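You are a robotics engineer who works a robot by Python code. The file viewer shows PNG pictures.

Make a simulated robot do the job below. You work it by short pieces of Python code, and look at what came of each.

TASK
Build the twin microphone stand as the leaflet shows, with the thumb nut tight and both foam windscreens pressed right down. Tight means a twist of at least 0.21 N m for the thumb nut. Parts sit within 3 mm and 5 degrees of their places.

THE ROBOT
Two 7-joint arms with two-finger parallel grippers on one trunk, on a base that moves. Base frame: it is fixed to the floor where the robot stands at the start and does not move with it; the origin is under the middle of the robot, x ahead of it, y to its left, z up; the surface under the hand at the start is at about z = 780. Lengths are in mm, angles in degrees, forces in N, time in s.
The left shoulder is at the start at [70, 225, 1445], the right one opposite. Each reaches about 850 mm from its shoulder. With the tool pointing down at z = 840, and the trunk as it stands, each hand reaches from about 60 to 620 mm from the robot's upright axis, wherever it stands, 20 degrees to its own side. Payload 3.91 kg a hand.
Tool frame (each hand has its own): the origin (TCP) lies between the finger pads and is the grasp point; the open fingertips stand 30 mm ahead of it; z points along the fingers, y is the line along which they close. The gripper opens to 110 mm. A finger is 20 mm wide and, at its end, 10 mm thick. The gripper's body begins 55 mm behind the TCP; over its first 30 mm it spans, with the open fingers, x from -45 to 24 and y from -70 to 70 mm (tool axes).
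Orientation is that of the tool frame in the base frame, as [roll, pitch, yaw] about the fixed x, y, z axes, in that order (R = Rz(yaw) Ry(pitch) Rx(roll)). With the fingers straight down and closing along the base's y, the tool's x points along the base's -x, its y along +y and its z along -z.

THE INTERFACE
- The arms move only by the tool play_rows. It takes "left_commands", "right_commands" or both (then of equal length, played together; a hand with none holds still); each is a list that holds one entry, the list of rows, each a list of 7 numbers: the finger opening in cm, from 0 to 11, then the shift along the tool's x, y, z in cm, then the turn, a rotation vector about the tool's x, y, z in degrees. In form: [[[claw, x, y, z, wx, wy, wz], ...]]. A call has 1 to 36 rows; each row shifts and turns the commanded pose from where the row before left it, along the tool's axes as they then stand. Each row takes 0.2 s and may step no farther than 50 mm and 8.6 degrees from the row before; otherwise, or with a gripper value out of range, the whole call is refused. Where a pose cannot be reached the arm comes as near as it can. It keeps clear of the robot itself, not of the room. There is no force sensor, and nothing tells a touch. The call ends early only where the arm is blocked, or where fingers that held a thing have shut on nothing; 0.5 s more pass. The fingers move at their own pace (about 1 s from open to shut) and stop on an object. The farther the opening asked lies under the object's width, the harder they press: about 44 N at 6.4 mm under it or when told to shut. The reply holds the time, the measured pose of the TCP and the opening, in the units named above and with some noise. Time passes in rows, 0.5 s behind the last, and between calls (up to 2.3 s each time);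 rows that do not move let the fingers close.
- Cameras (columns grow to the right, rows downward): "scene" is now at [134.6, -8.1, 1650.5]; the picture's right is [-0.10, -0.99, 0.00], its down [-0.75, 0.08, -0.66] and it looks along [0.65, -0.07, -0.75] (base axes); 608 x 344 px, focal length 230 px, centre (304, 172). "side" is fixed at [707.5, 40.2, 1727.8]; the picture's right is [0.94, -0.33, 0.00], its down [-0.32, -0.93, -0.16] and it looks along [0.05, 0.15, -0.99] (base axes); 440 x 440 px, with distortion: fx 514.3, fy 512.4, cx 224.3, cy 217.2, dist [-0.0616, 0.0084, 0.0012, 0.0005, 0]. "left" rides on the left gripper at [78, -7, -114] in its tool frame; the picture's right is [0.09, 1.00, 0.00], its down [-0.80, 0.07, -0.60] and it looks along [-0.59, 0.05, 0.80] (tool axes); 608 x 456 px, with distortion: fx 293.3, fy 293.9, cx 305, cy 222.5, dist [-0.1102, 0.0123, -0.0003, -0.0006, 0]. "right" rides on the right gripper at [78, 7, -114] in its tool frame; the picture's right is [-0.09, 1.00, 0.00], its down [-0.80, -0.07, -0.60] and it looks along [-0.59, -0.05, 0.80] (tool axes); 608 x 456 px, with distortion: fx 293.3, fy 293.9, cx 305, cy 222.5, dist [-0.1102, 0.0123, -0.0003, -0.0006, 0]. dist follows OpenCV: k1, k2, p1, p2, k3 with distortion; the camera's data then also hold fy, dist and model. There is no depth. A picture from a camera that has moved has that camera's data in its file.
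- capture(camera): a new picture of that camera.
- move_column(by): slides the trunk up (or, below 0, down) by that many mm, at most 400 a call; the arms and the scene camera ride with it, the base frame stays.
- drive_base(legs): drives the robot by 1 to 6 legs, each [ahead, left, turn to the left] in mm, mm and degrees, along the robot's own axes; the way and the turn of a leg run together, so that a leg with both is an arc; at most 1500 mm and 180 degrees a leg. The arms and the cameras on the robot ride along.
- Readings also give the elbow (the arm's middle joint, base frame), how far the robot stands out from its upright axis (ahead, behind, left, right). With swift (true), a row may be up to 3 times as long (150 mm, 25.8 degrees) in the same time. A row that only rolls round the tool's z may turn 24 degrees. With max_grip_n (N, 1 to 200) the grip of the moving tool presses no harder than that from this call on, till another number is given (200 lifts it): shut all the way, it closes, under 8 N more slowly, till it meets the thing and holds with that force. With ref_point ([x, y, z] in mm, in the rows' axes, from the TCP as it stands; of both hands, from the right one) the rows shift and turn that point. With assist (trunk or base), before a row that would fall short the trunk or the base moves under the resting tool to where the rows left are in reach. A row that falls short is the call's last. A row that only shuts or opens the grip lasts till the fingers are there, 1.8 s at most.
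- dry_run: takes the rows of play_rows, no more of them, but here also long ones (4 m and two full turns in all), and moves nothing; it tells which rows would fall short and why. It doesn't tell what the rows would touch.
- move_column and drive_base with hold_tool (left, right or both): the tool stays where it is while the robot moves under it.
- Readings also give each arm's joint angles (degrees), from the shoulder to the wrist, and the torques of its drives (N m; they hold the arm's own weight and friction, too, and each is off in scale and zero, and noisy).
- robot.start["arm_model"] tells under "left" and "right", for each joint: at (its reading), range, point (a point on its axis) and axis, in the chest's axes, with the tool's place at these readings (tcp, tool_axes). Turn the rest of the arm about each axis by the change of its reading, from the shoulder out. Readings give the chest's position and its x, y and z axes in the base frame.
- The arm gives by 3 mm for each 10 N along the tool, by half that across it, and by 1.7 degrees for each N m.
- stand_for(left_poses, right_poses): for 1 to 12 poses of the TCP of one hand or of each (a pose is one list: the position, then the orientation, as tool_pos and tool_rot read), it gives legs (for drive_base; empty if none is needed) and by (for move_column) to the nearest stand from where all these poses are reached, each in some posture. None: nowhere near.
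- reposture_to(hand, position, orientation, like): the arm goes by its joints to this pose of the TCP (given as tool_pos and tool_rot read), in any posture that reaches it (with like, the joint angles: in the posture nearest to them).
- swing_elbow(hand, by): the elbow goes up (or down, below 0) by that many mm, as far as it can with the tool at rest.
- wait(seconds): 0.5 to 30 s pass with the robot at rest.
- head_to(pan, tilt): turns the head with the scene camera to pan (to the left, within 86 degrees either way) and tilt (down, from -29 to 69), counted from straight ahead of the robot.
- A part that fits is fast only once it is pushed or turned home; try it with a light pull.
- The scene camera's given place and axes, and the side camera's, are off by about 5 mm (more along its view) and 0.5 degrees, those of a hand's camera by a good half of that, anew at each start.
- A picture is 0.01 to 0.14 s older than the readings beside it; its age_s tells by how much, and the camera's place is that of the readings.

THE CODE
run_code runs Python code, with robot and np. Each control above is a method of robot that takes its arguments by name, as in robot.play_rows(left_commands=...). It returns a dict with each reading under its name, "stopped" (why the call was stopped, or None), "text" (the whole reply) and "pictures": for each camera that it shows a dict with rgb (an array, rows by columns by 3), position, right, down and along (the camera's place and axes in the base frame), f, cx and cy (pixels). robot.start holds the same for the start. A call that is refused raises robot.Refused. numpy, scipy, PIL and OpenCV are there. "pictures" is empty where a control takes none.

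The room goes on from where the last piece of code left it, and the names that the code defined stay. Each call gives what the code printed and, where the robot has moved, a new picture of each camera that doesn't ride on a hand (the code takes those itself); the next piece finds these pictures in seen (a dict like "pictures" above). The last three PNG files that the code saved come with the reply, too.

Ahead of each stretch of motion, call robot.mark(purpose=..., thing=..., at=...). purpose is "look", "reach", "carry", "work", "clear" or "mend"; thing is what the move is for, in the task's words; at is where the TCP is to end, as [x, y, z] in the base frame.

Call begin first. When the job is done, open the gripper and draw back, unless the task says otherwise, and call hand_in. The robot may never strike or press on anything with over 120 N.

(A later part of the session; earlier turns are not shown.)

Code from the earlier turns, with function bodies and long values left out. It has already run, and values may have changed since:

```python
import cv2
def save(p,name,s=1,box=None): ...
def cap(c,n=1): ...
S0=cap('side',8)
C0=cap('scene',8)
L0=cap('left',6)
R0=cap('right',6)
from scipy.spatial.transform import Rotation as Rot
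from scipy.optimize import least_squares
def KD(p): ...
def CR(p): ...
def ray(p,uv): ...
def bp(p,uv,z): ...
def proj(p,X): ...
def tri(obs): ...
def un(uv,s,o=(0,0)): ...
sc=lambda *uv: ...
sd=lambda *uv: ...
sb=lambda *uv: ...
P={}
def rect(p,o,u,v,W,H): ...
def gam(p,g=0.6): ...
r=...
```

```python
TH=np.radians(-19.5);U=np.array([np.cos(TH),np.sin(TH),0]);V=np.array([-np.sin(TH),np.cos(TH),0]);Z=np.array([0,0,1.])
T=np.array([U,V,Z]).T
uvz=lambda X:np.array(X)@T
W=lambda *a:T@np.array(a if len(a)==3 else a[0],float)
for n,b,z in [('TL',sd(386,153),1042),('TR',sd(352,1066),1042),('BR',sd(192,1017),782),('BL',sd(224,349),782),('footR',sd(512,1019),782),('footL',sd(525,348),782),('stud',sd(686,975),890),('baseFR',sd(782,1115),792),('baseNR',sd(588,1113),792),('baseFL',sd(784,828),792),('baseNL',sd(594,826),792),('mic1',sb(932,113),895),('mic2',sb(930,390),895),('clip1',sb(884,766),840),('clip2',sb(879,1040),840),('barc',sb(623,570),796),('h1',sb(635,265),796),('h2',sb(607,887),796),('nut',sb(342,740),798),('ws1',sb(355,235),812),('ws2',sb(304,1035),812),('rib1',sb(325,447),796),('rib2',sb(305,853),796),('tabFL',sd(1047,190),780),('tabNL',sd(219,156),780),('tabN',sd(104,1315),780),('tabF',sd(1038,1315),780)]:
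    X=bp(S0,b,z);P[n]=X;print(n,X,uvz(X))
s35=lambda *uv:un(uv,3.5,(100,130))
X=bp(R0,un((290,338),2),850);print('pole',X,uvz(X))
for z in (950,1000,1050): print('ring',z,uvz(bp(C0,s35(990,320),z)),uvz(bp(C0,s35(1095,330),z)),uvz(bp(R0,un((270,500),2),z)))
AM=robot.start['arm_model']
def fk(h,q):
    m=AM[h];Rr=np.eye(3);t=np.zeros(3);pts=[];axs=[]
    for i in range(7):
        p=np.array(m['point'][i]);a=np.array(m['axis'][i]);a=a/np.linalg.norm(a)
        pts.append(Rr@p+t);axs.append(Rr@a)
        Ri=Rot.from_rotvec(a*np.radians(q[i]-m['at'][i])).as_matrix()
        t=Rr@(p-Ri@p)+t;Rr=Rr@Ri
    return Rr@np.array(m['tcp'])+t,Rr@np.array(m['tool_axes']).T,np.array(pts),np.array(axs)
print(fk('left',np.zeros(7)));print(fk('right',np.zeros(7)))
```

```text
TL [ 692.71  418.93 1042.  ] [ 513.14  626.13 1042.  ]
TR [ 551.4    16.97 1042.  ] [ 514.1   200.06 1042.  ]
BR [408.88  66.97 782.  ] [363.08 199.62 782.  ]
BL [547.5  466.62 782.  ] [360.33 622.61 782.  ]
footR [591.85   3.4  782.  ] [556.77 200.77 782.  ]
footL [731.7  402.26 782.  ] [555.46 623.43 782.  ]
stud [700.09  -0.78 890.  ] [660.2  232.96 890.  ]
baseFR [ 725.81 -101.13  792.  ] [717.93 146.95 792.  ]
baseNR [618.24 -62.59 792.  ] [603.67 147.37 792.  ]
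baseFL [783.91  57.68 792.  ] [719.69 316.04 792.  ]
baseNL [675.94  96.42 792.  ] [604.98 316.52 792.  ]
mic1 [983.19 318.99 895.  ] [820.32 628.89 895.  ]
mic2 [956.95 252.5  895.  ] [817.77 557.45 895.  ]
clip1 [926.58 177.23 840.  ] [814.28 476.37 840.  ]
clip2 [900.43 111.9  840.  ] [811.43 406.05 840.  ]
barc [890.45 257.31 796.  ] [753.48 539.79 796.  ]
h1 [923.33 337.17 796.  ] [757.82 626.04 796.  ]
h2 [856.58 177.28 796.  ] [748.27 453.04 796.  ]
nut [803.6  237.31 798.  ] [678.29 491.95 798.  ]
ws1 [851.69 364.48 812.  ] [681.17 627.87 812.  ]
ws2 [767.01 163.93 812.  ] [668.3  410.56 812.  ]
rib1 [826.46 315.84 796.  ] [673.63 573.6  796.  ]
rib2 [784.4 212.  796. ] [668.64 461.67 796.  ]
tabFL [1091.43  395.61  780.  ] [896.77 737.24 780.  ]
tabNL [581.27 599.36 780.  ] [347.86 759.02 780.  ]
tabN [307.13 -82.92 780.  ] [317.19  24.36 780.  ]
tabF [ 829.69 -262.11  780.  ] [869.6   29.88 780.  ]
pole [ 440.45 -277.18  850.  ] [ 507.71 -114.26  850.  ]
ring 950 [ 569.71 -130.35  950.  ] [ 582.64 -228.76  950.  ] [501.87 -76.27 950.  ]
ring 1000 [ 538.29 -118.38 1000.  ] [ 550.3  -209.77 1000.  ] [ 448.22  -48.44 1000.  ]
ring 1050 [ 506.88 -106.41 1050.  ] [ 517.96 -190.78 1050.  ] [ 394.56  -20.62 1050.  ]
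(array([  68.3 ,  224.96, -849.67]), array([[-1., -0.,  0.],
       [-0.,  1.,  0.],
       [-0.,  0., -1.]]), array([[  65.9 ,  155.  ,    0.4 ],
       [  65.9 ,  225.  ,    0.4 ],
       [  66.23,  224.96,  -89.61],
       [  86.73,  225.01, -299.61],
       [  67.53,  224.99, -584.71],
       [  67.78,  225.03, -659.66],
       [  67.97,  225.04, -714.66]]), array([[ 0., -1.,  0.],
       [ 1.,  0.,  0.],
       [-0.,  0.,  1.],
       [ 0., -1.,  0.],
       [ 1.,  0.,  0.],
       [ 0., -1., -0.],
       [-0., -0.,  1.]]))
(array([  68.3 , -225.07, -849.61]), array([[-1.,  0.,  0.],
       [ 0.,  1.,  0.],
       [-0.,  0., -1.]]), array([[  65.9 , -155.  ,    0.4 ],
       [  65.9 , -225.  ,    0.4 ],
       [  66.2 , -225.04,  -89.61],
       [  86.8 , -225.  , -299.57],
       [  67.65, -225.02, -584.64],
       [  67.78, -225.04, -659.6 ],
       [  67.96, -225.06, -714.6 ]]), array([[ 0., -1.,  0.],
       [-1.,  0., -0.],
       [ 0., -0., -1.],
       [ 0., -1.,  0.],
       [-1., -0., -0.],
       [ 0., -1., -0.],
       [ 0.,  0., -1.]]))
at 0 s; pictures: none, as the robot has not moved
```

```python
def RR(rpy): return Rot.from_euler('xyz',rpy,degrees=True).as_matrix()
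def rpy(Rm): return Rot.from_matrix(Rm).as_euler('xyz',degrees=True)
def Rz(a): return Rot.from_euler('z',a,degrees=True).as_matrix()
def down(yaw,tilt=0): return RR([180,0,yaw])@Rot.from_euler('y',-tilt,degrees=True).as_matrix()
def swivel(h,pts):
    s,e,w=pts[1],pts[3],pts[5];n=(w-s)/np.linalg.norm(w-s)
    a=-Z+n*n[2];a/=np.linalg.norm(a);b=np.cross(n,a)*(1 if h=='left' else -1)
    return np.degrees(np.arctan2((e-s)@b,(e-s)@a))
def ik(h,p,Rm,cp,cR,sw=None,q0=None):
    pl=cR.T@(np.array(p)-cp);Rl=cR.T@Rm;rg=np.array(AM[h]['range'])
    q0=np.array(AM[h]['at'] if q0 is None else q0,float)
    def f(q):
        t,Rt,pts,_=fk(h,q)
        return np.r_[t-pl,300*Rot.from_matrix(Rt@Rl.T).as_rotvec(),[(swivel(h,pts)-sw)*.3] if sw is not None else (q-q0)*0.01]
    s=least_squares(f,np.clip(q0,rg[:,0]+.1,rg[:,1]-.1),bounds=(rg[:,0],rg[:,1]))
    pts=fk(h,s.x)[2]@cR.T+cp
    return s.x,np.linalg.norm(s.fun[:6]),pts
edge=np.array([W(514,v,1045) for v in np.linspace(200,626,60)]+[W(514-152*t,200,1045-262*t) for t in np.linspace(0,1,30)])
def clr(pts):
    seg=np.vstack([np.linspace(pts[1],pts[3],30),np.linspace(pts[3],pts[4],30),np.linspace(pts[4],pts[5],10)])
    return np.linalg.norm(seg[:,None]-edge[None],axis=2).min()
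tg={'bar':(752,512,820,67),'nut':(678,492,820,160),'ws1':(681,628,830,160),'ws2':(668,410,830,160),'clip1':(814,476,845,160),'clip2':(811,406,845,160),'mic1':(820,629,885,160),'barset':(660,203,905,70),'nutset':(660,233,915,160),'rightend':(660,146,925,160),'wsR':(660,146,1060,160),'wsL':(660,320,1060,160)}
for (au,av,hd,dz) in[(220,280,-40,0),(235,260,-40,0)]:
    cp=W(au,av,1445+dz);cR=Rz(hd);print(au,av,hd,cp,'sh',uvz(cp+cR@[66,225,0]),uvz(cp+cR@[66,-225,0]))
    for n,(u,v,z,yaw) in tg.items():
        for sw in (0,40,70):
            q,e,pts=ik('left',W(u,v,z),down(yaw),cp,cR,sw);print(n,sw,q.round(),round(e,1),'elb',uvz(pts[3]).round(),'clr',round(clr(pts)))
print(swivel('left',fk('left',AM['left']['at'])[2]), down(180,30))
```

```text
220 280 -40 [ 300.85  190.5  1445.  ] sh [ 360.62  467.64 1445.  ] [ 203.02   46.14 1445.  ]
bar 0 [   7.    4.   27.   62.   -0.  -70. -100.] 0.0 elb [ 422.  475. 1151.] clr 60
bar 40 [  8.  24.   4.  55. -46. -57. -41.] 0.0 elb [ 458.  563. 1177.] clr 94
bar 70 [ 16.  36. -24.  52. -54. -38. -15.] 0.0 elb [ 500.  599. 1214.] clr 138
nut 0 [ -6.  -3.  25.  78.  -0. -71.  -5.] 0.0 elb [ 345.  466. 1145.] clr 26
nut 40 [ -7.  23.   4.  73. -47. -58.  61.] 0.0 elb [ 390.  582. 1169.] clr 60
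nut 70 [  1.  40. -23.  71. -53. -41.  88.] 0.0 elb [ 448.  634. 1211.] clr 105
ws1 0 [ -0.   0.  47.  73.  -0. -73. -27.] 0.0 elb [ 379.  477. 1145.] clr 39
ws1 40 [ -9.  22.  28.  66. -50. -58.  39.] 0.0 elb [ 381.  591. 1172.] clr 62
ws1 70 [-10.  39.   5.  64. -56. -40.  65.] 0.0 elb [ 410.  653. 1214.] clr 106
ws2 0 [ -9.  -1.  10.  81.  -0. -73.  10.] 0.0 elb [ 336.  472. 1146.] clr 28
ws2 40 [ -2.  24. -11.  76. -50. -59.  79.] 0.0 elb [ 413.  575. 1170.] clr 71
ws2 70 [ 12.  39. -41.  75. -54. -42. 105.] 0.0 elb [ 485.  613. 1214.] clr 121
clip1 0 [ 18.   7.  20.  52.  -0. -71.  -2.] 0.0 elb [ 479.  470. 1169.] clr 101
clip1 40 [ 22.  23.  -2.  42. -45. -58.  53.] 0.0 elb [ 519.  535. 1198.] clr 140
clip1 70 [ 31.  31. -28.  37. -55. -40.  75.] 0.0 elb [ 553.  551. 1230.] clr 181
clip2 0 [ 19.   4.  12.  51.  -0. -71.   7.] 0.0 elb [ 480.  451. 1170.] clr 102
clip2 40 [ 26.  20. -11.  42. -45. -58.  61.] 0.0 elb [ 528.  509. 1199.] clr 144
clip2 70 [ 35.  26. -36.  36. -55. -40.  84.] 0.0 elb [ 565.  519. 1231.] clr 186
mic1 0 [ 19.  15.  37.  52.  -0. -76. -20.] 0.0 elb [ 495.  515. 1180.] clr 122
mic1 40 [ 20.  32.  18.  40. -50. -61.  37.] 0.0 elb [ 515.  585. 1216.] clr 158
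mic1 70 [ 26.  41.  -7.  33. -60. -43.  56.] 0.0 elb [ 540.  607. 1249.] clr 195
barset 0 [  4.  -2. -21.  80.   0. -85. -49.] 0.0 elb [ 393.  439. 1148.] clr 75
barset 40 [ 26.  13. -40.  68. -72. -63.  34.] 0.0 elb [ 512.  468. 1186.] clr 134
barset 70 [ 42.  20. -69.  68. -71. -41.  53.] 0.0 elb [ 576.  476. 1236.] clr 154
nutset 0 [  0.  -0. -18.  86.   0. -87.  37.] 0.0 elb [ 378.  454. 1145.] clr 77
nutset 40 [ 23.  16. -36.  74. -78. -63. 127.] 0.0 elb [ 506.  491. 1183.] clr 133
nutset 70 [ 40.  25. -67.  75. -73. -41. 144.] 0.0 elb [ 574.  507. 1237.] clr 158
rightend 0 [ 10.  -5. -26.  75.   0. -87.  46.] 0.0 elb [ 416.  408. 1156.] clr 91
rightend 40 [ 32.   5. -42.  60. -74. -64. 128.] 0.0 elb [ 528.  419. 1200.] clr 152
rightend 70 [ 47.  10. -70.  60. -73. -40. 146.] 0.0 elb [ 582.  422. 1247.] clr 171
wsR 0 [  12.   -6.  -26.   94.   -0. -108.   47.] 0.0 elb [ 422.  401. 1159.] clr 138
wsR 40 [  26.    4.  -51.   87.   63. -115.    6.] 0.6 elb [ 497.  421. 1182.] clr 138
wsR 70 [  26.    4.  -51.   87.   64. -115.    6.] 1.4 elb [ 498.  421. 1182.] clr 138
wsL 0 [  -6.    1.   -6.  116.   -0. -110.   26.] 0.0 elb [ 351.  473. 1145.] clr 145
wsL 40 [   3.   21.  -29.  113.   53. -115.   -1.] 0.9 elb [ 427.  547. 1163.] clr 139
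wsL 70 [   4.   22.  -30.  113.   55. -115.   -2.] 2.4 elb [ 430.  549. 1164.] clr 140
235 260 -40 [ 308.31  166.64 1445.  ] sh [ 375.62  447.64 1445.  ] [ 218.02   26.14 1445.  ]
bar 0 [   5.    3.   30.   65.   -0.  -71. -103.] 0.0 elb [ 424.  456. 1149.] clr 59
bar 40 [  4.  24.   8.  58. -46. -57. -42.] 0.0 elb [ 455.  552. 1175.] clr 91
bar 70 [ 10.  38. -19.  55. -54. -39. -16.] 0.0 elb [ 497.  594. 1212.] clr 136
nut 0 [ -8.  -4.  29.  80.  -0. -71.  -9.] 0.0 elb [ 348.  444. 1146.] clr 27
nut 40 [-11.  22.   9.  75. -47. -58.  57.] 0.0 elb [ 385.  565. 1169.] clr 59
nut 70 [ -5.  40. -17.  74. -52. -41.  85.] 0.0 elb [ 442.  624. 1211.] clr 103
ws1 0 [ -1.  -0.  51.  73.  -0. -73. -31.] 0.0 elb [ 390.  456. 1145.] clr 41
ws1 40 [-11.  21.  32.  67. -50. -59.  35.] 0.0 elb [ 384.  571. 1171.] clr 61
ws1 70 [-13.  38.  10.  65. -56. -40.  61.] 0.0 elb [ 409.  636. 1213.] clr 102
ws2 0 [-12.  -3.  13.  84.  -0. -72.   7.] 0.0 elb [ 334.  453. 1148.] clr 29
ws2 40 [ -7.  24.  -7.  79. -50. -59.  76.] 0.0 elb [ 407.  565. 1170.] clr 70
ws2 70 [  6.  41. -36.  78. -53. -42. 103.] 0.0 elb [ 480.  609. 1214.] clr 120
clip1 0 [ 15.   7.  23.  56.  -0. -72.  -4.] 0.0 elb [ 477.  454. 1163.] clr 96
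clip1 40 [ 18.  25.   1.  47. -48. -58.  54.] 0.0 elb [ 516.  529. 1192.] clr 135
clip1 70 [ 26.  34. -27.  43. -57. -39.  77.] 0.0 elb [ 553.  553. 1227.] clr 179
clip2 0 [ 15.   4.  15.  57.  -0. -73.   5.] 0.0 elb [ 475.  438. 1162.] clr 94
clip2 40 [ 21.  22.  -8.  48. -48. -58.  63.] 0.0 elb [ 526.  506. 1192.] clr 138
clip2 70 [ 31.  30. -36.  43. -57. -39.  87.] 0.0 elb [ 566.  525. 1226.] clr 184
mic1 0 [ 17.  15.  40.  54.  -0. -77. -23.] 0.0 elb [ 500.  498. 1176.] clr 120
mic1 40 [ 16.  33.  22.  42. -52. -62.  36.] 0.0 elb [ 517.  574. 1212.] clr 156
mic1 70 [ 22.  42.  -4.  36. -61. -42.  57.] 0.0 elb [ 541.  600. 1246.] clr 194
barset 0 [ -0.   0. -20.  86.   0. -85. -50.] 0.0 elb [ 389.  436. 1145.] clr 73
barset 40 [ 22.  16. -39.  74. -75. -63.  37.] 0.0 elb [ 517.  469. 1181.] clr 132
barset 70 [ 40.  24. -69.  75. -71. -41.  55.] 0.0 elb [ 587.  480. 1234.] clr 154
nutset 0 [ -4.   1. -17.  91.   0. -87.  36.] 0.0 elb [ 374.  449. 1145.] clr 77
nutset 40 [ 19.  19. -35.  79. -80. -63. 129.] 0.0 elb [ 509.  491. 1179.] clr 130
nutset 70 [ 37.  29. -66.  81. -73. -42. 146.] 0.0 elb [ 582.  510. 1236.] clr 158
rightend 0 [  6.  -3. -26.  81.   0. -88.  46.] 0.0 elb [ 414.  407. 1150.] clr 87
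rightend 40 [ 29.   8. -43.  66. -78. -64. 133.] 0.0 elb [ 536.  420. 1193.] clr 148
rightend 70 [ 45.  15. -72.  68. -74. -40. 150.] 0.0 elb [ 597.  426. 1243.] clr 171
wsR 0 [   8.   -4.  -26.  100.   -0. -109.   46.] 0.0 elb [ 422.  399. 1152.] clr 133
wsR 40 [  22.    7.  -50.   94.   58. -115.   11.] 0.7 elb [ 500.  426. 1172.] clr 128
wsR 70 [  22.    7.  -50.   94.   59. -115.   10.] 1.7 elb [ 501.  426. 1173.] clr 129
wsL 0 [ -10.    1.   -4.  120.   -0. -110.   24.] 0.0 elb [ 345.  461. 1147.] clr 147
wsL 40 [  -1.   24.  -28.  117.   55. -115.   -2.] 0.8 elb [ 428.  547. 1166.] clr 142
wsL 70 [  -0.   24.  -29.  117.   57. -115.   -3.] 2.5 elb [ 431.  550. 1168.] clr 142
-0.15133346956545685 [[-0.87  0.    0.5 ]
 [ 0.    1.    0.  ]
 [-0.5   0.   -0.87]]
at 0 s; pictures: none, as the robot has not moved
```

```python
tg['over']=(514,420,1115,110);tg['overbar']=(720,480,1115,70);tg['look']=(752,512,960,67)
for (au,av,hd,dz) in[(235,225,-40,0)]:
    cp=W(au,av,1445+dz);cR=Rz(hd);print(au,av,hd,cp,'sh',uvz(cp+cR@[66,225,0]),uvz(cp+cR@[66,-225,0]))
    for n,(u,v,z,yaw) in tg.items():
        for sw in (65,85,105):
            q,e,pts=ik('left',W(u,v,z),down(yaw),cp,cR,sw,[20,45,-50,70,-55,-35,50]);print(n,sw,q.round(),round(e,1),'elb',uvz(pts[3]).round(),'clr',round(clr(pts)),'rob',(cR.T@(W(u,v,z)-cp)).round())
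    for (u,v,z,yaw,tilt) in[(440,80,1000,193,35),(450,90,1000,185,30),(430,60,990,185,25)]:
        q,e,pts=ik('right',W(u,v,z),down(yaw,tilt),cp,cR);print(q.round(),e,uvz(pts[3]),uvz(pts[5]),'rob',(cR.T@(W(u,v,z)-cp)).round(),'cam',uvz(W(u,v,z)+down(yaw,tilt)@[78,7,-114]))
cp=np.array([3.6,0,1445]);q=None
for sw in range(0,110,10):
    q,e,pts=ik('left',[446,145,986],down(180),cp,np.eye(3),sw,q);print(sw,q.round(),round(e,1),pts[3])
```

```text
235 225 -40 [ 296.63  133.65 1445.  ] sh [ 375.62  412.64 1445.  ] [ 218.02   -8.86 1445.  ]
bar 65 [  7.  36.  -8.  53. -53. -42. -26.] 0.0 elb [ 484.  560. 1206.] clr 126 rob [ 384.  450. -625.]
bar 85 [ 14.  44. -30.  53. -54. -28. -11.] 0.0 elb [ 512.  578. 1235.] clr 156 rob [ 384.  450. -625.]
bar 105 [ 25.  51. -57.  55. -50. -15.   3.] 0.0 elb [ 542.  587. 1266.] clr 186 rob [ 384.  450. -625.]
nut 65 [-10.  36.  -4.  72. -52. -44.  74.] 0.0 elb [ 418.  585. 1203.] clr 90 rob [ 321.  405. -625.]
nut 85 [ -3.  48. -25.  73. -50. -32.  90.] 0.0 elb [ 458.  613. 1237.] clr 121 rob [ 321.  405. -625.]
nut 105 [ 11.  57. -53.  74. -45. -22. 104.] 0.0 elb [ 505.  624. 1275.] clr 149 rob [ 321.  405. -625.]
ws1 65 [-13.  36.  19.  60. -56. -43.  51.] 0.0 elb [ 407.  593. 1207.] clr 92 rob [ 277.  534. -615.]
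ws1 85 [-13.  46.   2.  61. -55. -29.  65.] 0.0 elb [ 428.  625. 1239.] clr 118 rob [ 277.  534. -615.]
ws1 105 [ -8.  57. -20.  62. -50. -17.  80.] 0.0 elb [ 458.  646. 1274.] clr 142 rob [ 277.  534. -615.]
ws2 65 [ -3.  39. -21.  79. -53. -45.  92.] 0.0 elb [ 446.  580. 1206.] clr 104 rob [ 341.  325. -615.]
ws2 85 [  9.  49. -45.  79. -51. -34. 107.] 0.0 elb [ 497.  599. 1242.] clr 138 rob [ 341.  325. -615.]
ws2 105 [ 30.  54. -77.  81. -45. -24. 122.] 0.0 elb [ 549.  596. 1283.] clr 156 rob [ 341.  325. -615.]
clip1 65 [ 23.  34. -16.  42. -56. -43.  68.] 0.0 elb [ 542.  526. 1222.] clr 170 rob [ 454.  438. -600.]
clip1 85 [ 30.  39. -38.  41. -57. -29.  82.] 0.0 elb [ 564.  535. 1245.] clr 198 rob [ 454.  438. -600.]
clip1 105 [ 39.  43. -64.  42. -55. -14.  96.] 0.0 elb [ 586.  538. 1271.] clr 226 rob [ 454.  438. -600.]
clip2 65 [ 26.  31. -26.  44. -56. -43.  79.] 0.0 elb [ 552.  504. 1220.] clr 173 rob [ 476.  371. -600.]
clip2 85 [ 34.  36. -48.  44. -58. -28.  93.] 0.0 elb [ 577.  512. 1245.] clr 203 rob [ 476.  371. -600.]
clip2 105 [ 44.  39. -74.  45. -55. -13. 107.] 0.0 elb [ 601.  512. 1273.] clr 234 rob [ 476.  371. -600.]
mic1 65 [ 22.  42.   6.  31. -57. -47.  43.] 0.0 elb [ 542.  564. 1246.] clr 192 rob [ 406.  583. -560.]
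mic1 85 [ 27.  45. -12.  27. -60. -35.  54.] 0.0 elb [ 557.  570. 1265.] clr 214 rob [ 406.  583. -560.]
mic1 105 [ 33.  48. -34.  26. -61. -20.  64.] 0.0 elb [ 571.  572. 1281.] clr 233 rob [ 406.  583. -560.]
barset 65 [ 33.  28. -61.  80. -72. -45.  50.] 0.0 elb [ 567.  477. 1222.] clr 154 rob [ 406.  128. -540.]
barset 85 [ 48.  31. -84.  81. -66. -32.  61.] 0.0 elb [ 612.  472. 1269.] clr 154 rob [ 406.  128. -540.]
barset 105 [  64.   29. -108.   84.  -57.  -19.   73.] 0.0 elb [ 647.  447. 1321.] clr 154 rob [ 406.  128. -540.]
nutset 65 [ 29.  33. -56.  85. -75. -46. 140.] 0.0 elb [ 557.  505. 1224.] clr 158 rob [ 395.  156. -530.]
nutset 85 [ 46.  37. -81.  87. -67. -33. 150.] 0.0 elb [ 605.  503. 1273.] clr 158 rob [ 395.  156. -530.]
nutset 105 [  64.   35. -107.   89.  -57.  -21.  161.] 0.0 elb [ 644.  479. 1328.] clr 158 rob [ 395.  156. -530.]
rightend 65 [ 40.  20. -65.  74. -76. -45. 147.] 0.0 elb [ 585.  426. 1230.] clr 171 rob [ 426.   75. -520.]
rightend 85 [ 53.  22. -86.  76. -70. -30. 158.] 0.0 elb [ 624.  420. 1276.] clr 171 rob [ 426.   75. -520.]
rightend 105 [  67.   19. -108.   79.  -60.  -16.  168.] 0.0 elb [ 652.  397. 1328.] clr 171 rob [ 426.   75. -520.]
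wsR 65 [ 67.  28. -85.  93. -84. -19. 172.] 14.9 elb [ 657.  438. 1343.] clr 257 rob [ 426.   75. -385.]
wsR 85 [ 68.  28. -85.  93. -84. -19. 172.] 14.9 elb [ 657.  437. 1343.] clr 258 rob [ 426.   75. -385.]
wsR 105 [ 68.  28. -85.  93. -84. -19. 172.] 14.9 elb [ 658.  437. 1344.] clr 258 rob [ 426.   75. -385.]
wsL 65 [ 55.  60. -74. 116. -84. -22. 162.] 0.8 elb [ 594.  597. 1354.] clr 251 rob [ 365.  238. -385.]
wsL 85 [ 55.  60. -74. 116. -84. -21. 162.] 0.2 elb [ 595.  597. 1355.] clr 252 rob [ 365.  238. -385.]
wsL 105 [  79.   60. -102.  117.  -73.  -15.  166.] 0.0 elb [ 616.  590. 1409.] clr 252 rob [ 365.  238. -385.]
over 65 [-35.  79.  12. 144. -84. -22. 108.] 32.8 elb [ 466.  694. 1391.] clr 241 rob [ 193.  280. -330.]
over 85 [-35.  79.  12. 144. -84. -22. 109.] 32.8 elb [ 467.  694. 1392.] clr 241 rob [ 193.  280. -330.]
over 105 [-34.  80.  11. 144. -84. -21. 109.] 32.8 elb [ 468.  694. 1393.] clr 241 rob [ 193.  280. -330.]
overbar 65 [ 30.  83. -39. 111. -84.  -9.  44.] 0.9 elb [ 515.  677. 1411.] clr 331 rob [ 365.  409. -330.]
overbar 85 [ 31.  83. -40. 111. -84.  -9.  44.] 0.4 elb [ 515.  677. 1411.] clr 332 rob [ 365.  409. -330.]
overbar 105 [ 75.  85. -87. 111. -79.  -6.  45.] 0.0 elb [ 520.  676. 1435.] clr 332 rob [ 365.  409. -330.]
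look 65 [  2.  46.   1.  79. -84. -43.   4.] 0.0 elb [ 479.  606. 1240.] clr 189 rob [ 384.  450. -485.]
look 85 [  7.  59. -19.  82. -75. -29.  12.] 0.0 elb [ 501.  637. 1290.] clr 232 rob [ 384.  450. -485.]
look 105 [ 27.  70. -53.  85. -64. -15.  21.] 0.0 elb [ 533.  649. 1348.] clr 260 rob [ 384.  450. -485.]
[-43.  27. -20. 130. -23. -45.   2.] 0.0027763588935567555 [  13.99  -73.25 1234.02] [ 348.07   21.47 1155.64] rob [ 243.  -64. -445.] cam [ 327.2    16.44 1048.64]
[-37.  29. -32. 130.  -3. -54.   0.] 0.0028746781292920127 [  33.61  -83.54 1219.87] [ 363.54   50.63 1164.54] rob [ 249.  -51. -445.] cam [ 333.76   44.72 1059.73]
[-42.  26. -22. 130. -14. -57.   3.] 0.0024896900893153977 [  17.71  -68.95 1229.26] [ 356.92   26.72 1162.2 ] rob [ 240.  -86. -455.] cam [ 318.93   17.07 1060.35]
0 [  1.  -0. -12.  97.  -0. -98.  12.] 0.0 [  94.54  219.69 1145.76]
10 [   9.    6.  -30.   91.   61. -102.  -31.] 0.0 [ 134.98  248.19 1152.8 ]
20 [  16.   10.  -39.   85.   84. -108.  -47.] 0.1 [ 167.24  262.66 1163.5 ]
30 [  16.   10.  -40.   85.   84. -108.  -46.] 0.6 [ 167.63  263.53 1163.75]
40 [  16.   10.  -40.   85.   84. -108.  -46.] 1.1 [ 168.02  264.37 1164.01]
50 [  16.   10.  -40.   85.   84. -108.  -46.] 1.6 [ 168.41  265.2  1164.26]
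60 [  16.   10.  -40.   85.   84. -108.  -46.] 2.1 [ 168.79  266.02 1164.51]
70 [  16.   10.  -41.   85.   84. -109.  -46.] 2.6 [ 169.17  266.82 1164.76]
80 [  17.   11.  -41.   85.   84. -109.  -46.] 3.1 [ 169.54  267.6  1165.01]
90 [  17.   11.  -41.   86.   84. -109.  -45.] 3.5 [ 169.91  268.38 1165.27]
100 [  17.   11.  -41.   86.   84. -109.  -45.] 4.0 [ 170.28  269.14 1165.52]
at 0 s; pictures: none, as the robot has not moved
```

```python
ps=[robot.capture(camera='left')['pictures']['left'] for i in range(6)]
for p in ps: print(p['position'],np.round(p['along'],4).tolist())
st=robot.start
for h,p in(('left',L0),('right',R0)):
    Rt=RR(st[h+'_tool_rot']);print(Rt.T@(p['position']-st[h+'_tool_pos']),np.round(Rt.T@CR(p),4).T.tolist())
from scipy.spatial.transform import Slerp
from scipy.interpolate import CubicSpline,PchipInterpolator
CMD={h:[np.array(st[h+'_tool_pos'],float),RR(st[h+'_tool_rot']),11.] for h in('left','right')}
def path(h,wps,n=None,step=35,ang=7,g=None,ease=True,start=None):
    p0,R0_,g0=start or CMD[h]
    ps=[p0]+[np.array(w[0],float) for w in wps];Rs=[R0_]
    for w in wps: Rs.append(w[1] if len(w)>1 and w[1] is not None else Rs[-1])
    d=[max(np.linalg.norm(ps[i+1]-ps[i])/step,np.degrees(Rot.from_matrix(Rs[i].T@Rs[i+1]).magnitude())/ang,1e-3) for i in range(len(wps))]
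    s=np.r_[0,np.cumsum(d)]
    if n is None: n=int(np.ceil(s[-1]))+(2 if ease and s[-1]>1.5 else 0)
    w=np.ones(n)
    if ease and n>=5: w[0]=w[-1]=.33;w[1]=w[-2]=.72
    elif ease and n>=3: w[0]=w[-1]=.5
    t=np.minimum(np.cumsum(w)/w.sum()*s[-1],s[-1])
    Pp=PchipInterpolator(s,np.array(ps)@T)(t)@T.T if len(ps)>2 else ps[0]+np.outer(t/s[-1],ps[1]-ps[0])
    Rr=Slerp(s,Rot.from_matrix(np.array(Rs)))(t).as_matrix()
    return [(Pp[i],Rr[i],g0 if g is None else g) for i in range(n)]
def rows(h,tr):
    p,Rm,_=CMD[h];out=[]
    for q,Rq,g in tr:
        out.append([float(g)]+(Rm.T@(q-p)/10).tolist()+np.degrees(Rot.from_matrix(Rm.T@Rq).as_rotvec()).tolist());p,Rm=q,Rq
    return [out]
LOG=[]
def show(r,hs=('left',)):
    global last;last=r;LOG.append({k:v for k,v in r.items() if k!='pictures'})
    print('t',r.get('time'),'stopped',r['stopped'])
    for h in hs:
        p=np.array(r[h+'_tool_pos'])
        print(h,'uvz',uvz(p),'err',uvz(p-CMD[h][0]),'rerr',uvz(np.degrees(Rot.from_matrix(RR(r[h+'_tool_rot'])@CMD[h][1].T).as_rotvec())),'w',r[h+'_gripper_width'],'\n  q',r[h+'_joint angles'],'sw',round(swivel(h,fk(h,r[h+'_joint angles'])[2])),'elb',uvz(r[h+'_elbow']).round(),'\n  tq',r[h+'_joint torques'],'chest',r['chest position'])
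def play(left=None,right=None,dry=False,quiet=False,**kw):
    a={}
    if left: a['left_commands']=rows('left',left)
    if right: a['right_commands']=rows('right',right)
    if dry:
        t=robot.dry_run(**a)['text'];print(t);return t
    r=robot.play_rows(**a,**kw)
    for h,tr in(('left',left),('right',right)):
        if tr: CMD[h]=[tr[-1][0].copy(),tr[-1][1].copy(),tr[-1][2]]
    show(r,[h for h,tr in(('left',left),('right',right)) if tr])
    if r['stopped'] or 'short' in r['text']: print(r['text'])
    return r
def lean(Rm,dirdeg,a):  # lean the fingers' direction toward the compass direction dirdeg
    d=Rz(dirdeg)@[1,0,0];return Rot.from_rotvec(np.cross(-Z,d)*np.radians(a)).as_matrix()@Rm
RL=lean(down(107),17,35)
tl=path('left',[([425,190,1060],lean(down(155),8,18)),([380,370,1120],RL)],n=14,g=4.4)
tr=path('right',[([262,-62,1010],down(232,42))],n=14)
play(tl,tr,dry=True)
q=None
for p,Rm,g in tl:
    q,e,pts=ik('left',p,Rm,np.array([3.6,0,1442]),np.eye(3),None,q);print(uvz(p).round(),q.round(),round(e,1))
print(np.abs(np.array(rows('left',tl))).max(1),np.abs(np.array(rows('right',tr))).max(1))
```

```text
[ 369.   138.1 1096. ] [0.5918, 0.0509, -0.8045]
[ 369.   138.1 1096. ] [0.5918, 0.0509, -0.8045]
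[ 369.   138.1 1096. ] [0.5918, 0.0509, -0.8045]
[ 369.   138.1 1096. ] [0.5918, 0.0509, -0.8045]
[ 369.   138.1 1096. ] [0.5918, 0.0509, -0.8045]
[ 369.   138.1 1096. ] [0.5918, 0.0509, -0.8045]
[  77.71   -7.06 -112.96] [[0.0853, 0.9964, 0.0011], [-0.8005, 0.0692, -0.5954], [-0.5933, 0.0499, 0.8034]]
[  76.6     9.3  -112.18] [[-0.0866, 0.9962, -0.0019], [-0.8004, -0.0708, -0.5953], [-0.5932, -0.05, 0.8035]]
left hand would fall short: row 13 (row 13: the arm would meet the robot's body; short by 12.0 mm and 2.0 degrees; another posture of the arm reaches the last pose; with assist the robot looks for a place from which the rows are in reach)
[370. 287. 990.] [  0.   0. -12.  99.  -2. -98.  12.] 0.0
[ 366.  291. 1004.] [ -2.   2. -12. 103.  -4. -98.  11.] 0.0
[ 359.  297. 1023.] [ -4.   4. -12. 109.  -6. -97.   8.] 0.0
[ 351.  306. 1040.] [ -7.   6. -11. 114.  -9. -96.   4.] 0.0
[ 342.  316. 1054.] [-10.   6.  -9. 119. -11. -93.  -1.] 0.0
[ 332.  327. 1066.] [-13.   7.  -6. 123. -14. -92.  -6.] 0.0
[ 321.  341. 1077.] [-14.   8.  -4. 126. -17. -91. -11.] 0.0
[ 309.  357. 1087.] [-17.   8.  -0. 129. -20. -90. -17.] 0.0
[ 297.  376. 1096.] [-19.   7.   5. 131. -23. -88. -25.] 0.0
[ 283.  398. 1104.] [-21.   3.  11. 133. -27. -85. -34.] 0.0
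[ 268.  421. 1111.] [-22.  -3.  19. 135. -31. -82. -45.] 0.0
[ 252.  447. 1117.] [-18. -13.  30. 136. -39. -80. -60.] 0.0
[ 240.  466. 1119.] [-11. -22.  42. 135. -45. -79. -72.] 0.0
[ 235.  476. 1120.] [ -3. -23.  53. 133. -69. -79. -60.] 0.0
[[4.4  2.81 1.61 1.9  2.29 3.78 6.4 ]] [[11.    1.24  1.38  0.61  1.58  3.24  4.1 ]]
at 0 s; pictures: scene, side
```

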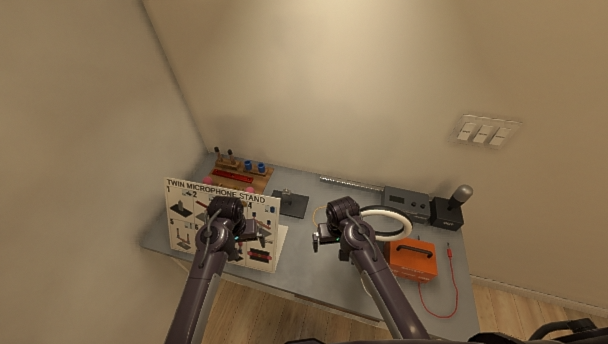

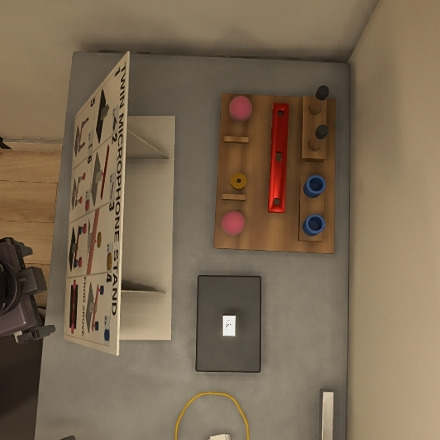

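```python
for end,RL in [([420,400,1118],lean(down(107),22,38)),([415,410,1118],lean(down(115),25,40)),([420,400,1112],lean(down(150),25,40))]:
    tl=path('left',[([435,205,1060],lean(down(158),12,20)),(end,RL)],n=14,g=4.4)
    play(tl,tr,dry=True)
    for sw in (0,40,70,90):
        q,e,pts=ik('left',end,RL,np.array([3.6,0,1442]),np.eye(3),sw,[0,30,0,100,-50,-50,0]);print(q.round(),round(e,1),pts[3].round())
```

```text
every row is in reach
[-11.  -7.  37. 127. -42. -73. -66.] 0.0 [  28.  202. 1145.]
[-21.  29.  28. 126. -62. -61. -12.] 0.0 [  -8.  379. 1196.]
[-32.  56.  22. 127. -53. -51.   9.] 0.0 [  -1.  478. 1295.]
[-47.  74.  27. 127. -44. -45.  22.] 0.0 [  28.  516. 1378.]
every row is in reach
[-14.  -8.  34. 129. -24. -71. -75.] 0.0 [  12.  192. 1149.]
[-25.  28.  28. 127. -51. -61. -14.] 0.0 [ -27.  372. 1199.]
[-37.  55.  24. 127. -46. -53.  11.] 0.0 [ -16.  474. 1297.]
[-52.  72.  30. 128. -39. -48.  25.] 0.0 [  16.  514. 1379.]
every row is in reach
[-16.  -8.  29. 128. -10. -70. -48.] 0.0 [   4.  191. 1151.]
[-26.  28.  25. 127. -46. -62.  19.] 0.0 [ -27.  374. 1199.]
[-34.  56.  20. 127. -44. -54.  46.] 0.0 [  -7.  476. 1296.]
[-46.  74.  22. 127. -38. -49.  61.] 0.0 [  29.  515. 1376.]
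at 0 s; pictures: scene, side
```

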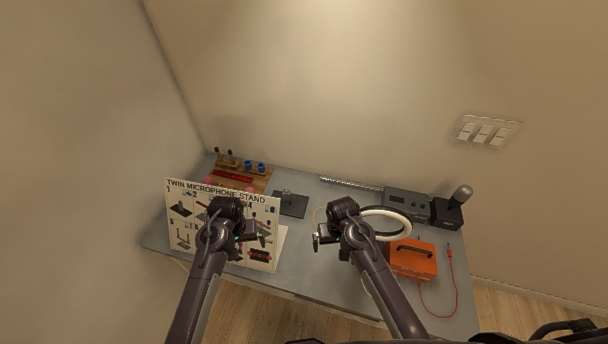

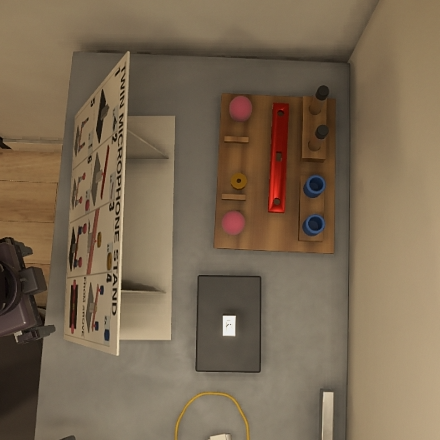

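```python
RL=lean(down(107),22,38)
tl=path('left',[([435,205,1060],lean(down(158),12,20)),([420,400,1120],RL)],n=14,g=4.4)
robot.mark(purpose='reach',thing='red bar',at=[420,400,1120])
r=play(tl,tr)
print(r['text']);print(r['pictures'].keys())
```

```text
t 3.9 stopped None
left uvz [ 260.78  516.69 1122.  ] err [-1.6  -0.57  2.  ] rerr [-0.06 -0.05 -0.26] w 43.8 
  q [-10.7, -5.2, 38.7, 127.4, -49.1, -73.2, -59.2] sw 1 elb [ -43.  208. 1147.] 
  tq [5.49, 2.81, 0.16, 8.74, 0.59, 0.37, -0.18] chest [0.9, 0.5, 1444.1]
right uvz [ 266.98   30.04 1010.9 ] err [-0.68  1.03  0.9 ] rerr [-0.05  0.17 -0.17] w 110.0 
  q [-49.7, 2.7, -4.1, 128.8, -38.8, -40.9, -11.7] sw -20 elb [ -59. -275. 1234.] 
  tq [-2.94, -0.21, -0.65, 8.55, -0.2, 0.7, 0.02] chest [0.9, 0.5, 1444.1]
time: 3.9
left_tool_pos: [418.3, 400.0, 1122.0]
left_tool_rot: [142.1, -3.0, 107.8]
left_gripper_width: 43.8
left_joint angles: [-10.7, -5.2, 38.7, 127.4, -49.1, -73.2, -59.2]
left_joint torques: [5.49, 2.81, 0.16, 8.74, 0.59, 0.37, -0.18]
left_elbow: [28.8, 210.5, 1147.3]
right_tool_pos: [261.7, -60.8, 1010.9]
right_tool_rot: [179.8, 41.9, -128.3]
right_gripper_width: 110.0
right_joint angles: [-49.7, 2.7, -4.1, 128.8, -38.8, -40.9, -11.7]
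right_joint torques: [-2.94, -0.21, -0.65, 8.55, -0.2, 0.7, 0.02]
right_elbow: [-146.9, -239.2, 1234.5]
left joints allow a turn about the tool's z of: [190.0, -30.0]
right joints allow a turn about the tool's z of: [40.0, -190.0]
trunk travel left (down, up): [-940.0, 0.0]
robot x, y, heading: [3.0, 2.2, 0.1]
stands out: [464.0, 265.0, 469.0, 287.0]
chest position: [0.9, 0.5, 1444.1]
chest axes: [[1.0, 0.0, -0.0011], [0.0, 1.0, -0.0006], [0.0011, 0.0006, 1.0]]
head pan, tilt: [-5.8, 48.8]
dict_keys([])
at 4 s; pictures: scene, side
```

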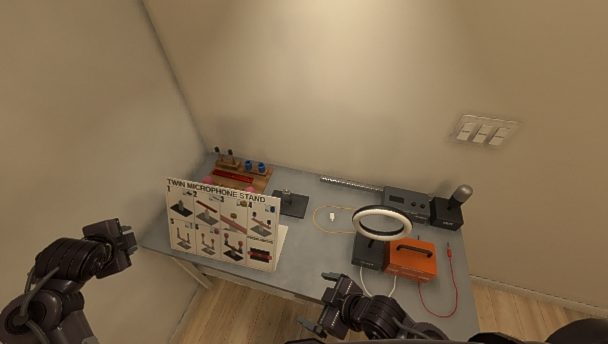

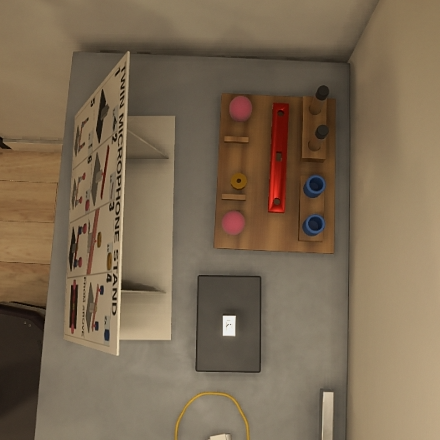

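```python
L1=cap('left',6);R1=cap('right',6);C1=cap('scene',6)
for h,p in(('left',L1),('right',R1)):
    Rt=RR(last[h+'_tool_rot']);print(Rt.T@(p['position']-last[h+'_tool_pos']),np.round(Rt.T@CR(p),4).T.tolist())
    Rt=CMD[h][1];print(Rt.T@(p['position']-CMD[h][0]),np.round(Rt.T@CR(p),4).T.tolist())
save(np.hstack([L1['rgb'],R1['rgb']]),'a.png',1.3)
save(rect(L1,P['TL'],P['TR']-P['TL'],P['BL']-P['TL'],1400,900),'b.png')
save(rect(R1,P['TL'],P['TR']-P['TL'],P['BL']-P['TL'],1400,900),'c.png')
```

```text
[  77.34   -5.06 -110.86] [[0.0881, 0.9961, -0.0003], [-0.8014, 0.0707, -0.5939], [-0.5916, 0.0526, 0.8045]]
[  78.41   -4.95 -113.11] [[0.0854, 0.9963, -0.0003], [-0.7993, 0.0684, -0.597], [-0.5948, 0.0513, 0.8022]]
[  77.28    7.35 -112.3 ] [[-0.088, 0.9961, -0.0008], [-0.8007, -0.0712, -0.5948], [-0.5926, -0.0517, 0.8039]]
[  75.88    8.62 -112.6 ] [[-0.0919, 0.9958, -0.0007], [-0.8015, -0.0743, -0.5934], [-0.591, -0.054, 0.8049]]
at 4 s; pictures: a.png, b.png, c.png
```

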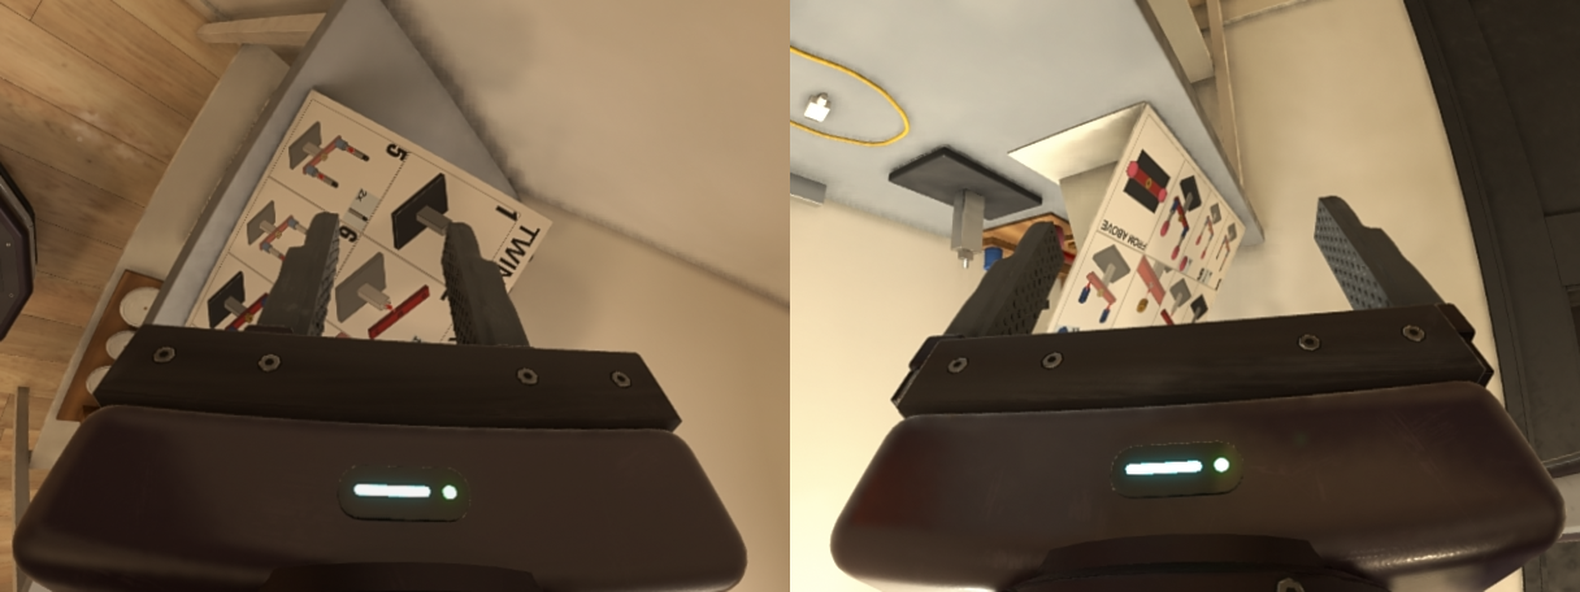

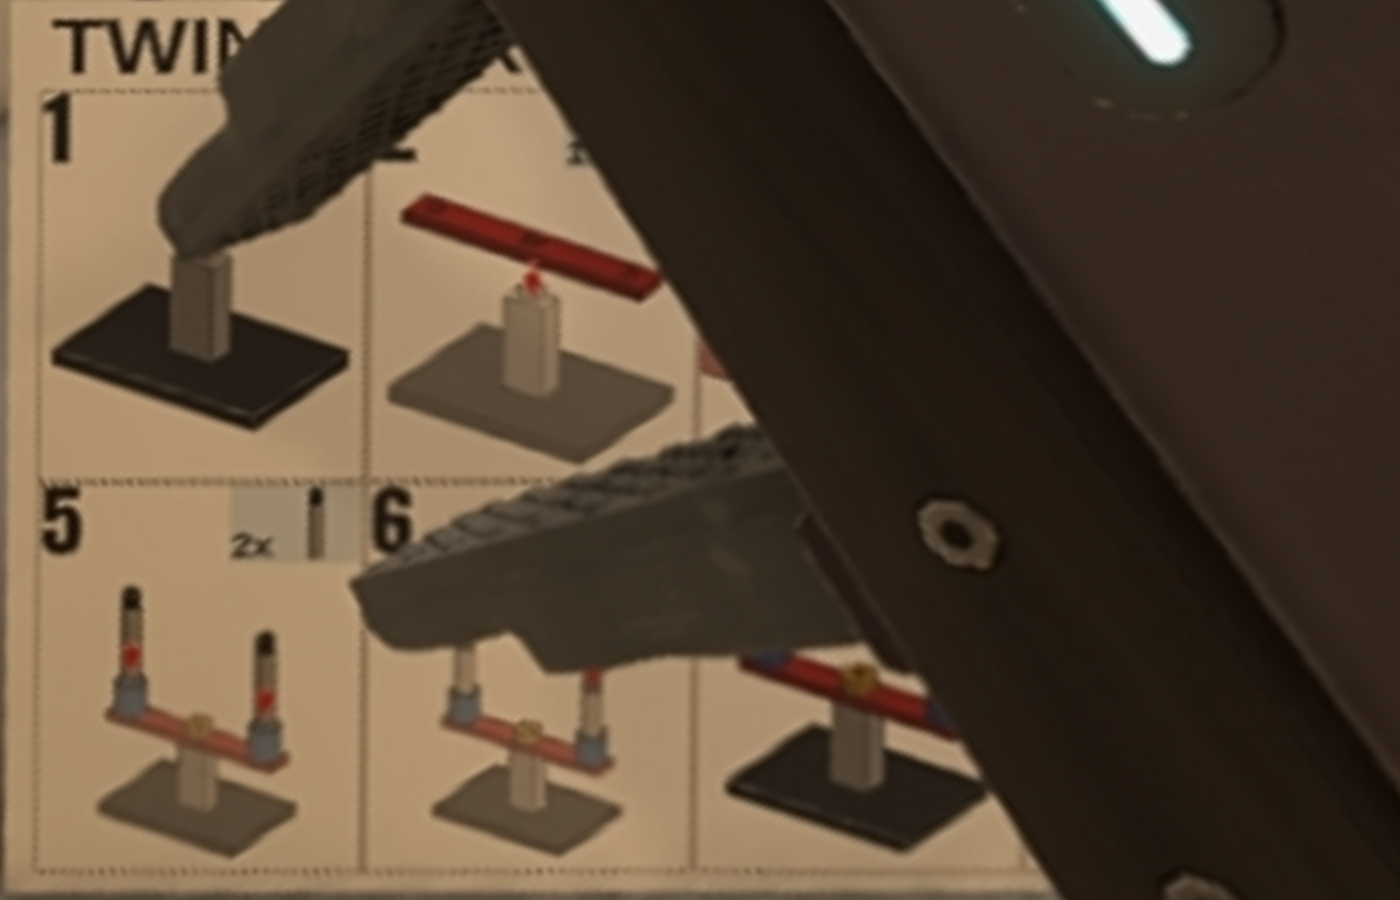

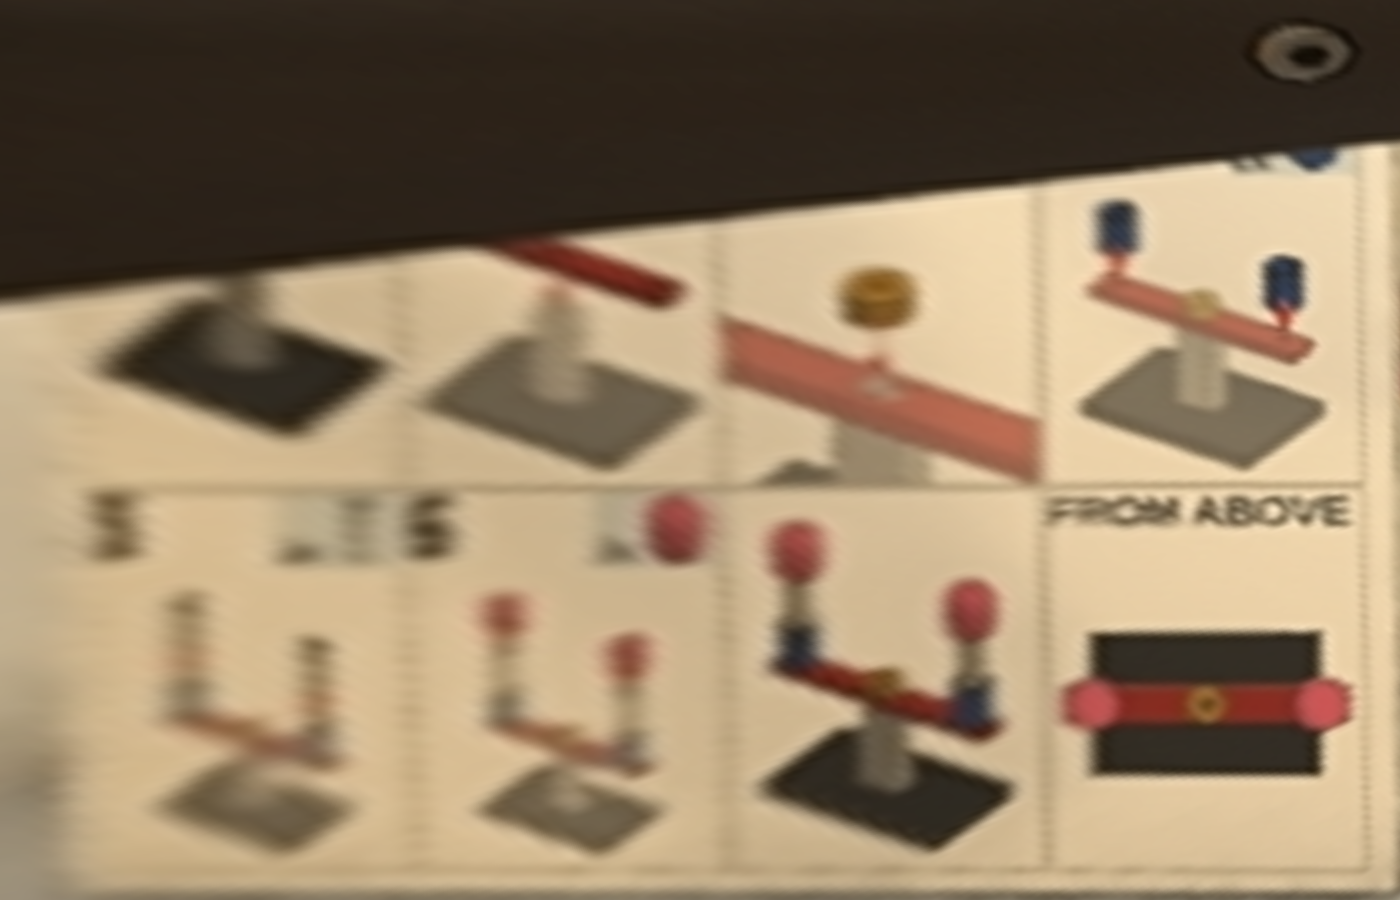

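```python
save(gam(L1,.7),'a.png',3,(0,0,320,456))
save(gam(C1,.7),'b.png',4,(120,215,500,344))
save(gam(R1,.6),'c.png',3,(200,0,608,400))
```

```text
at 4 s; pictures: a.png, b.png, c.png
```

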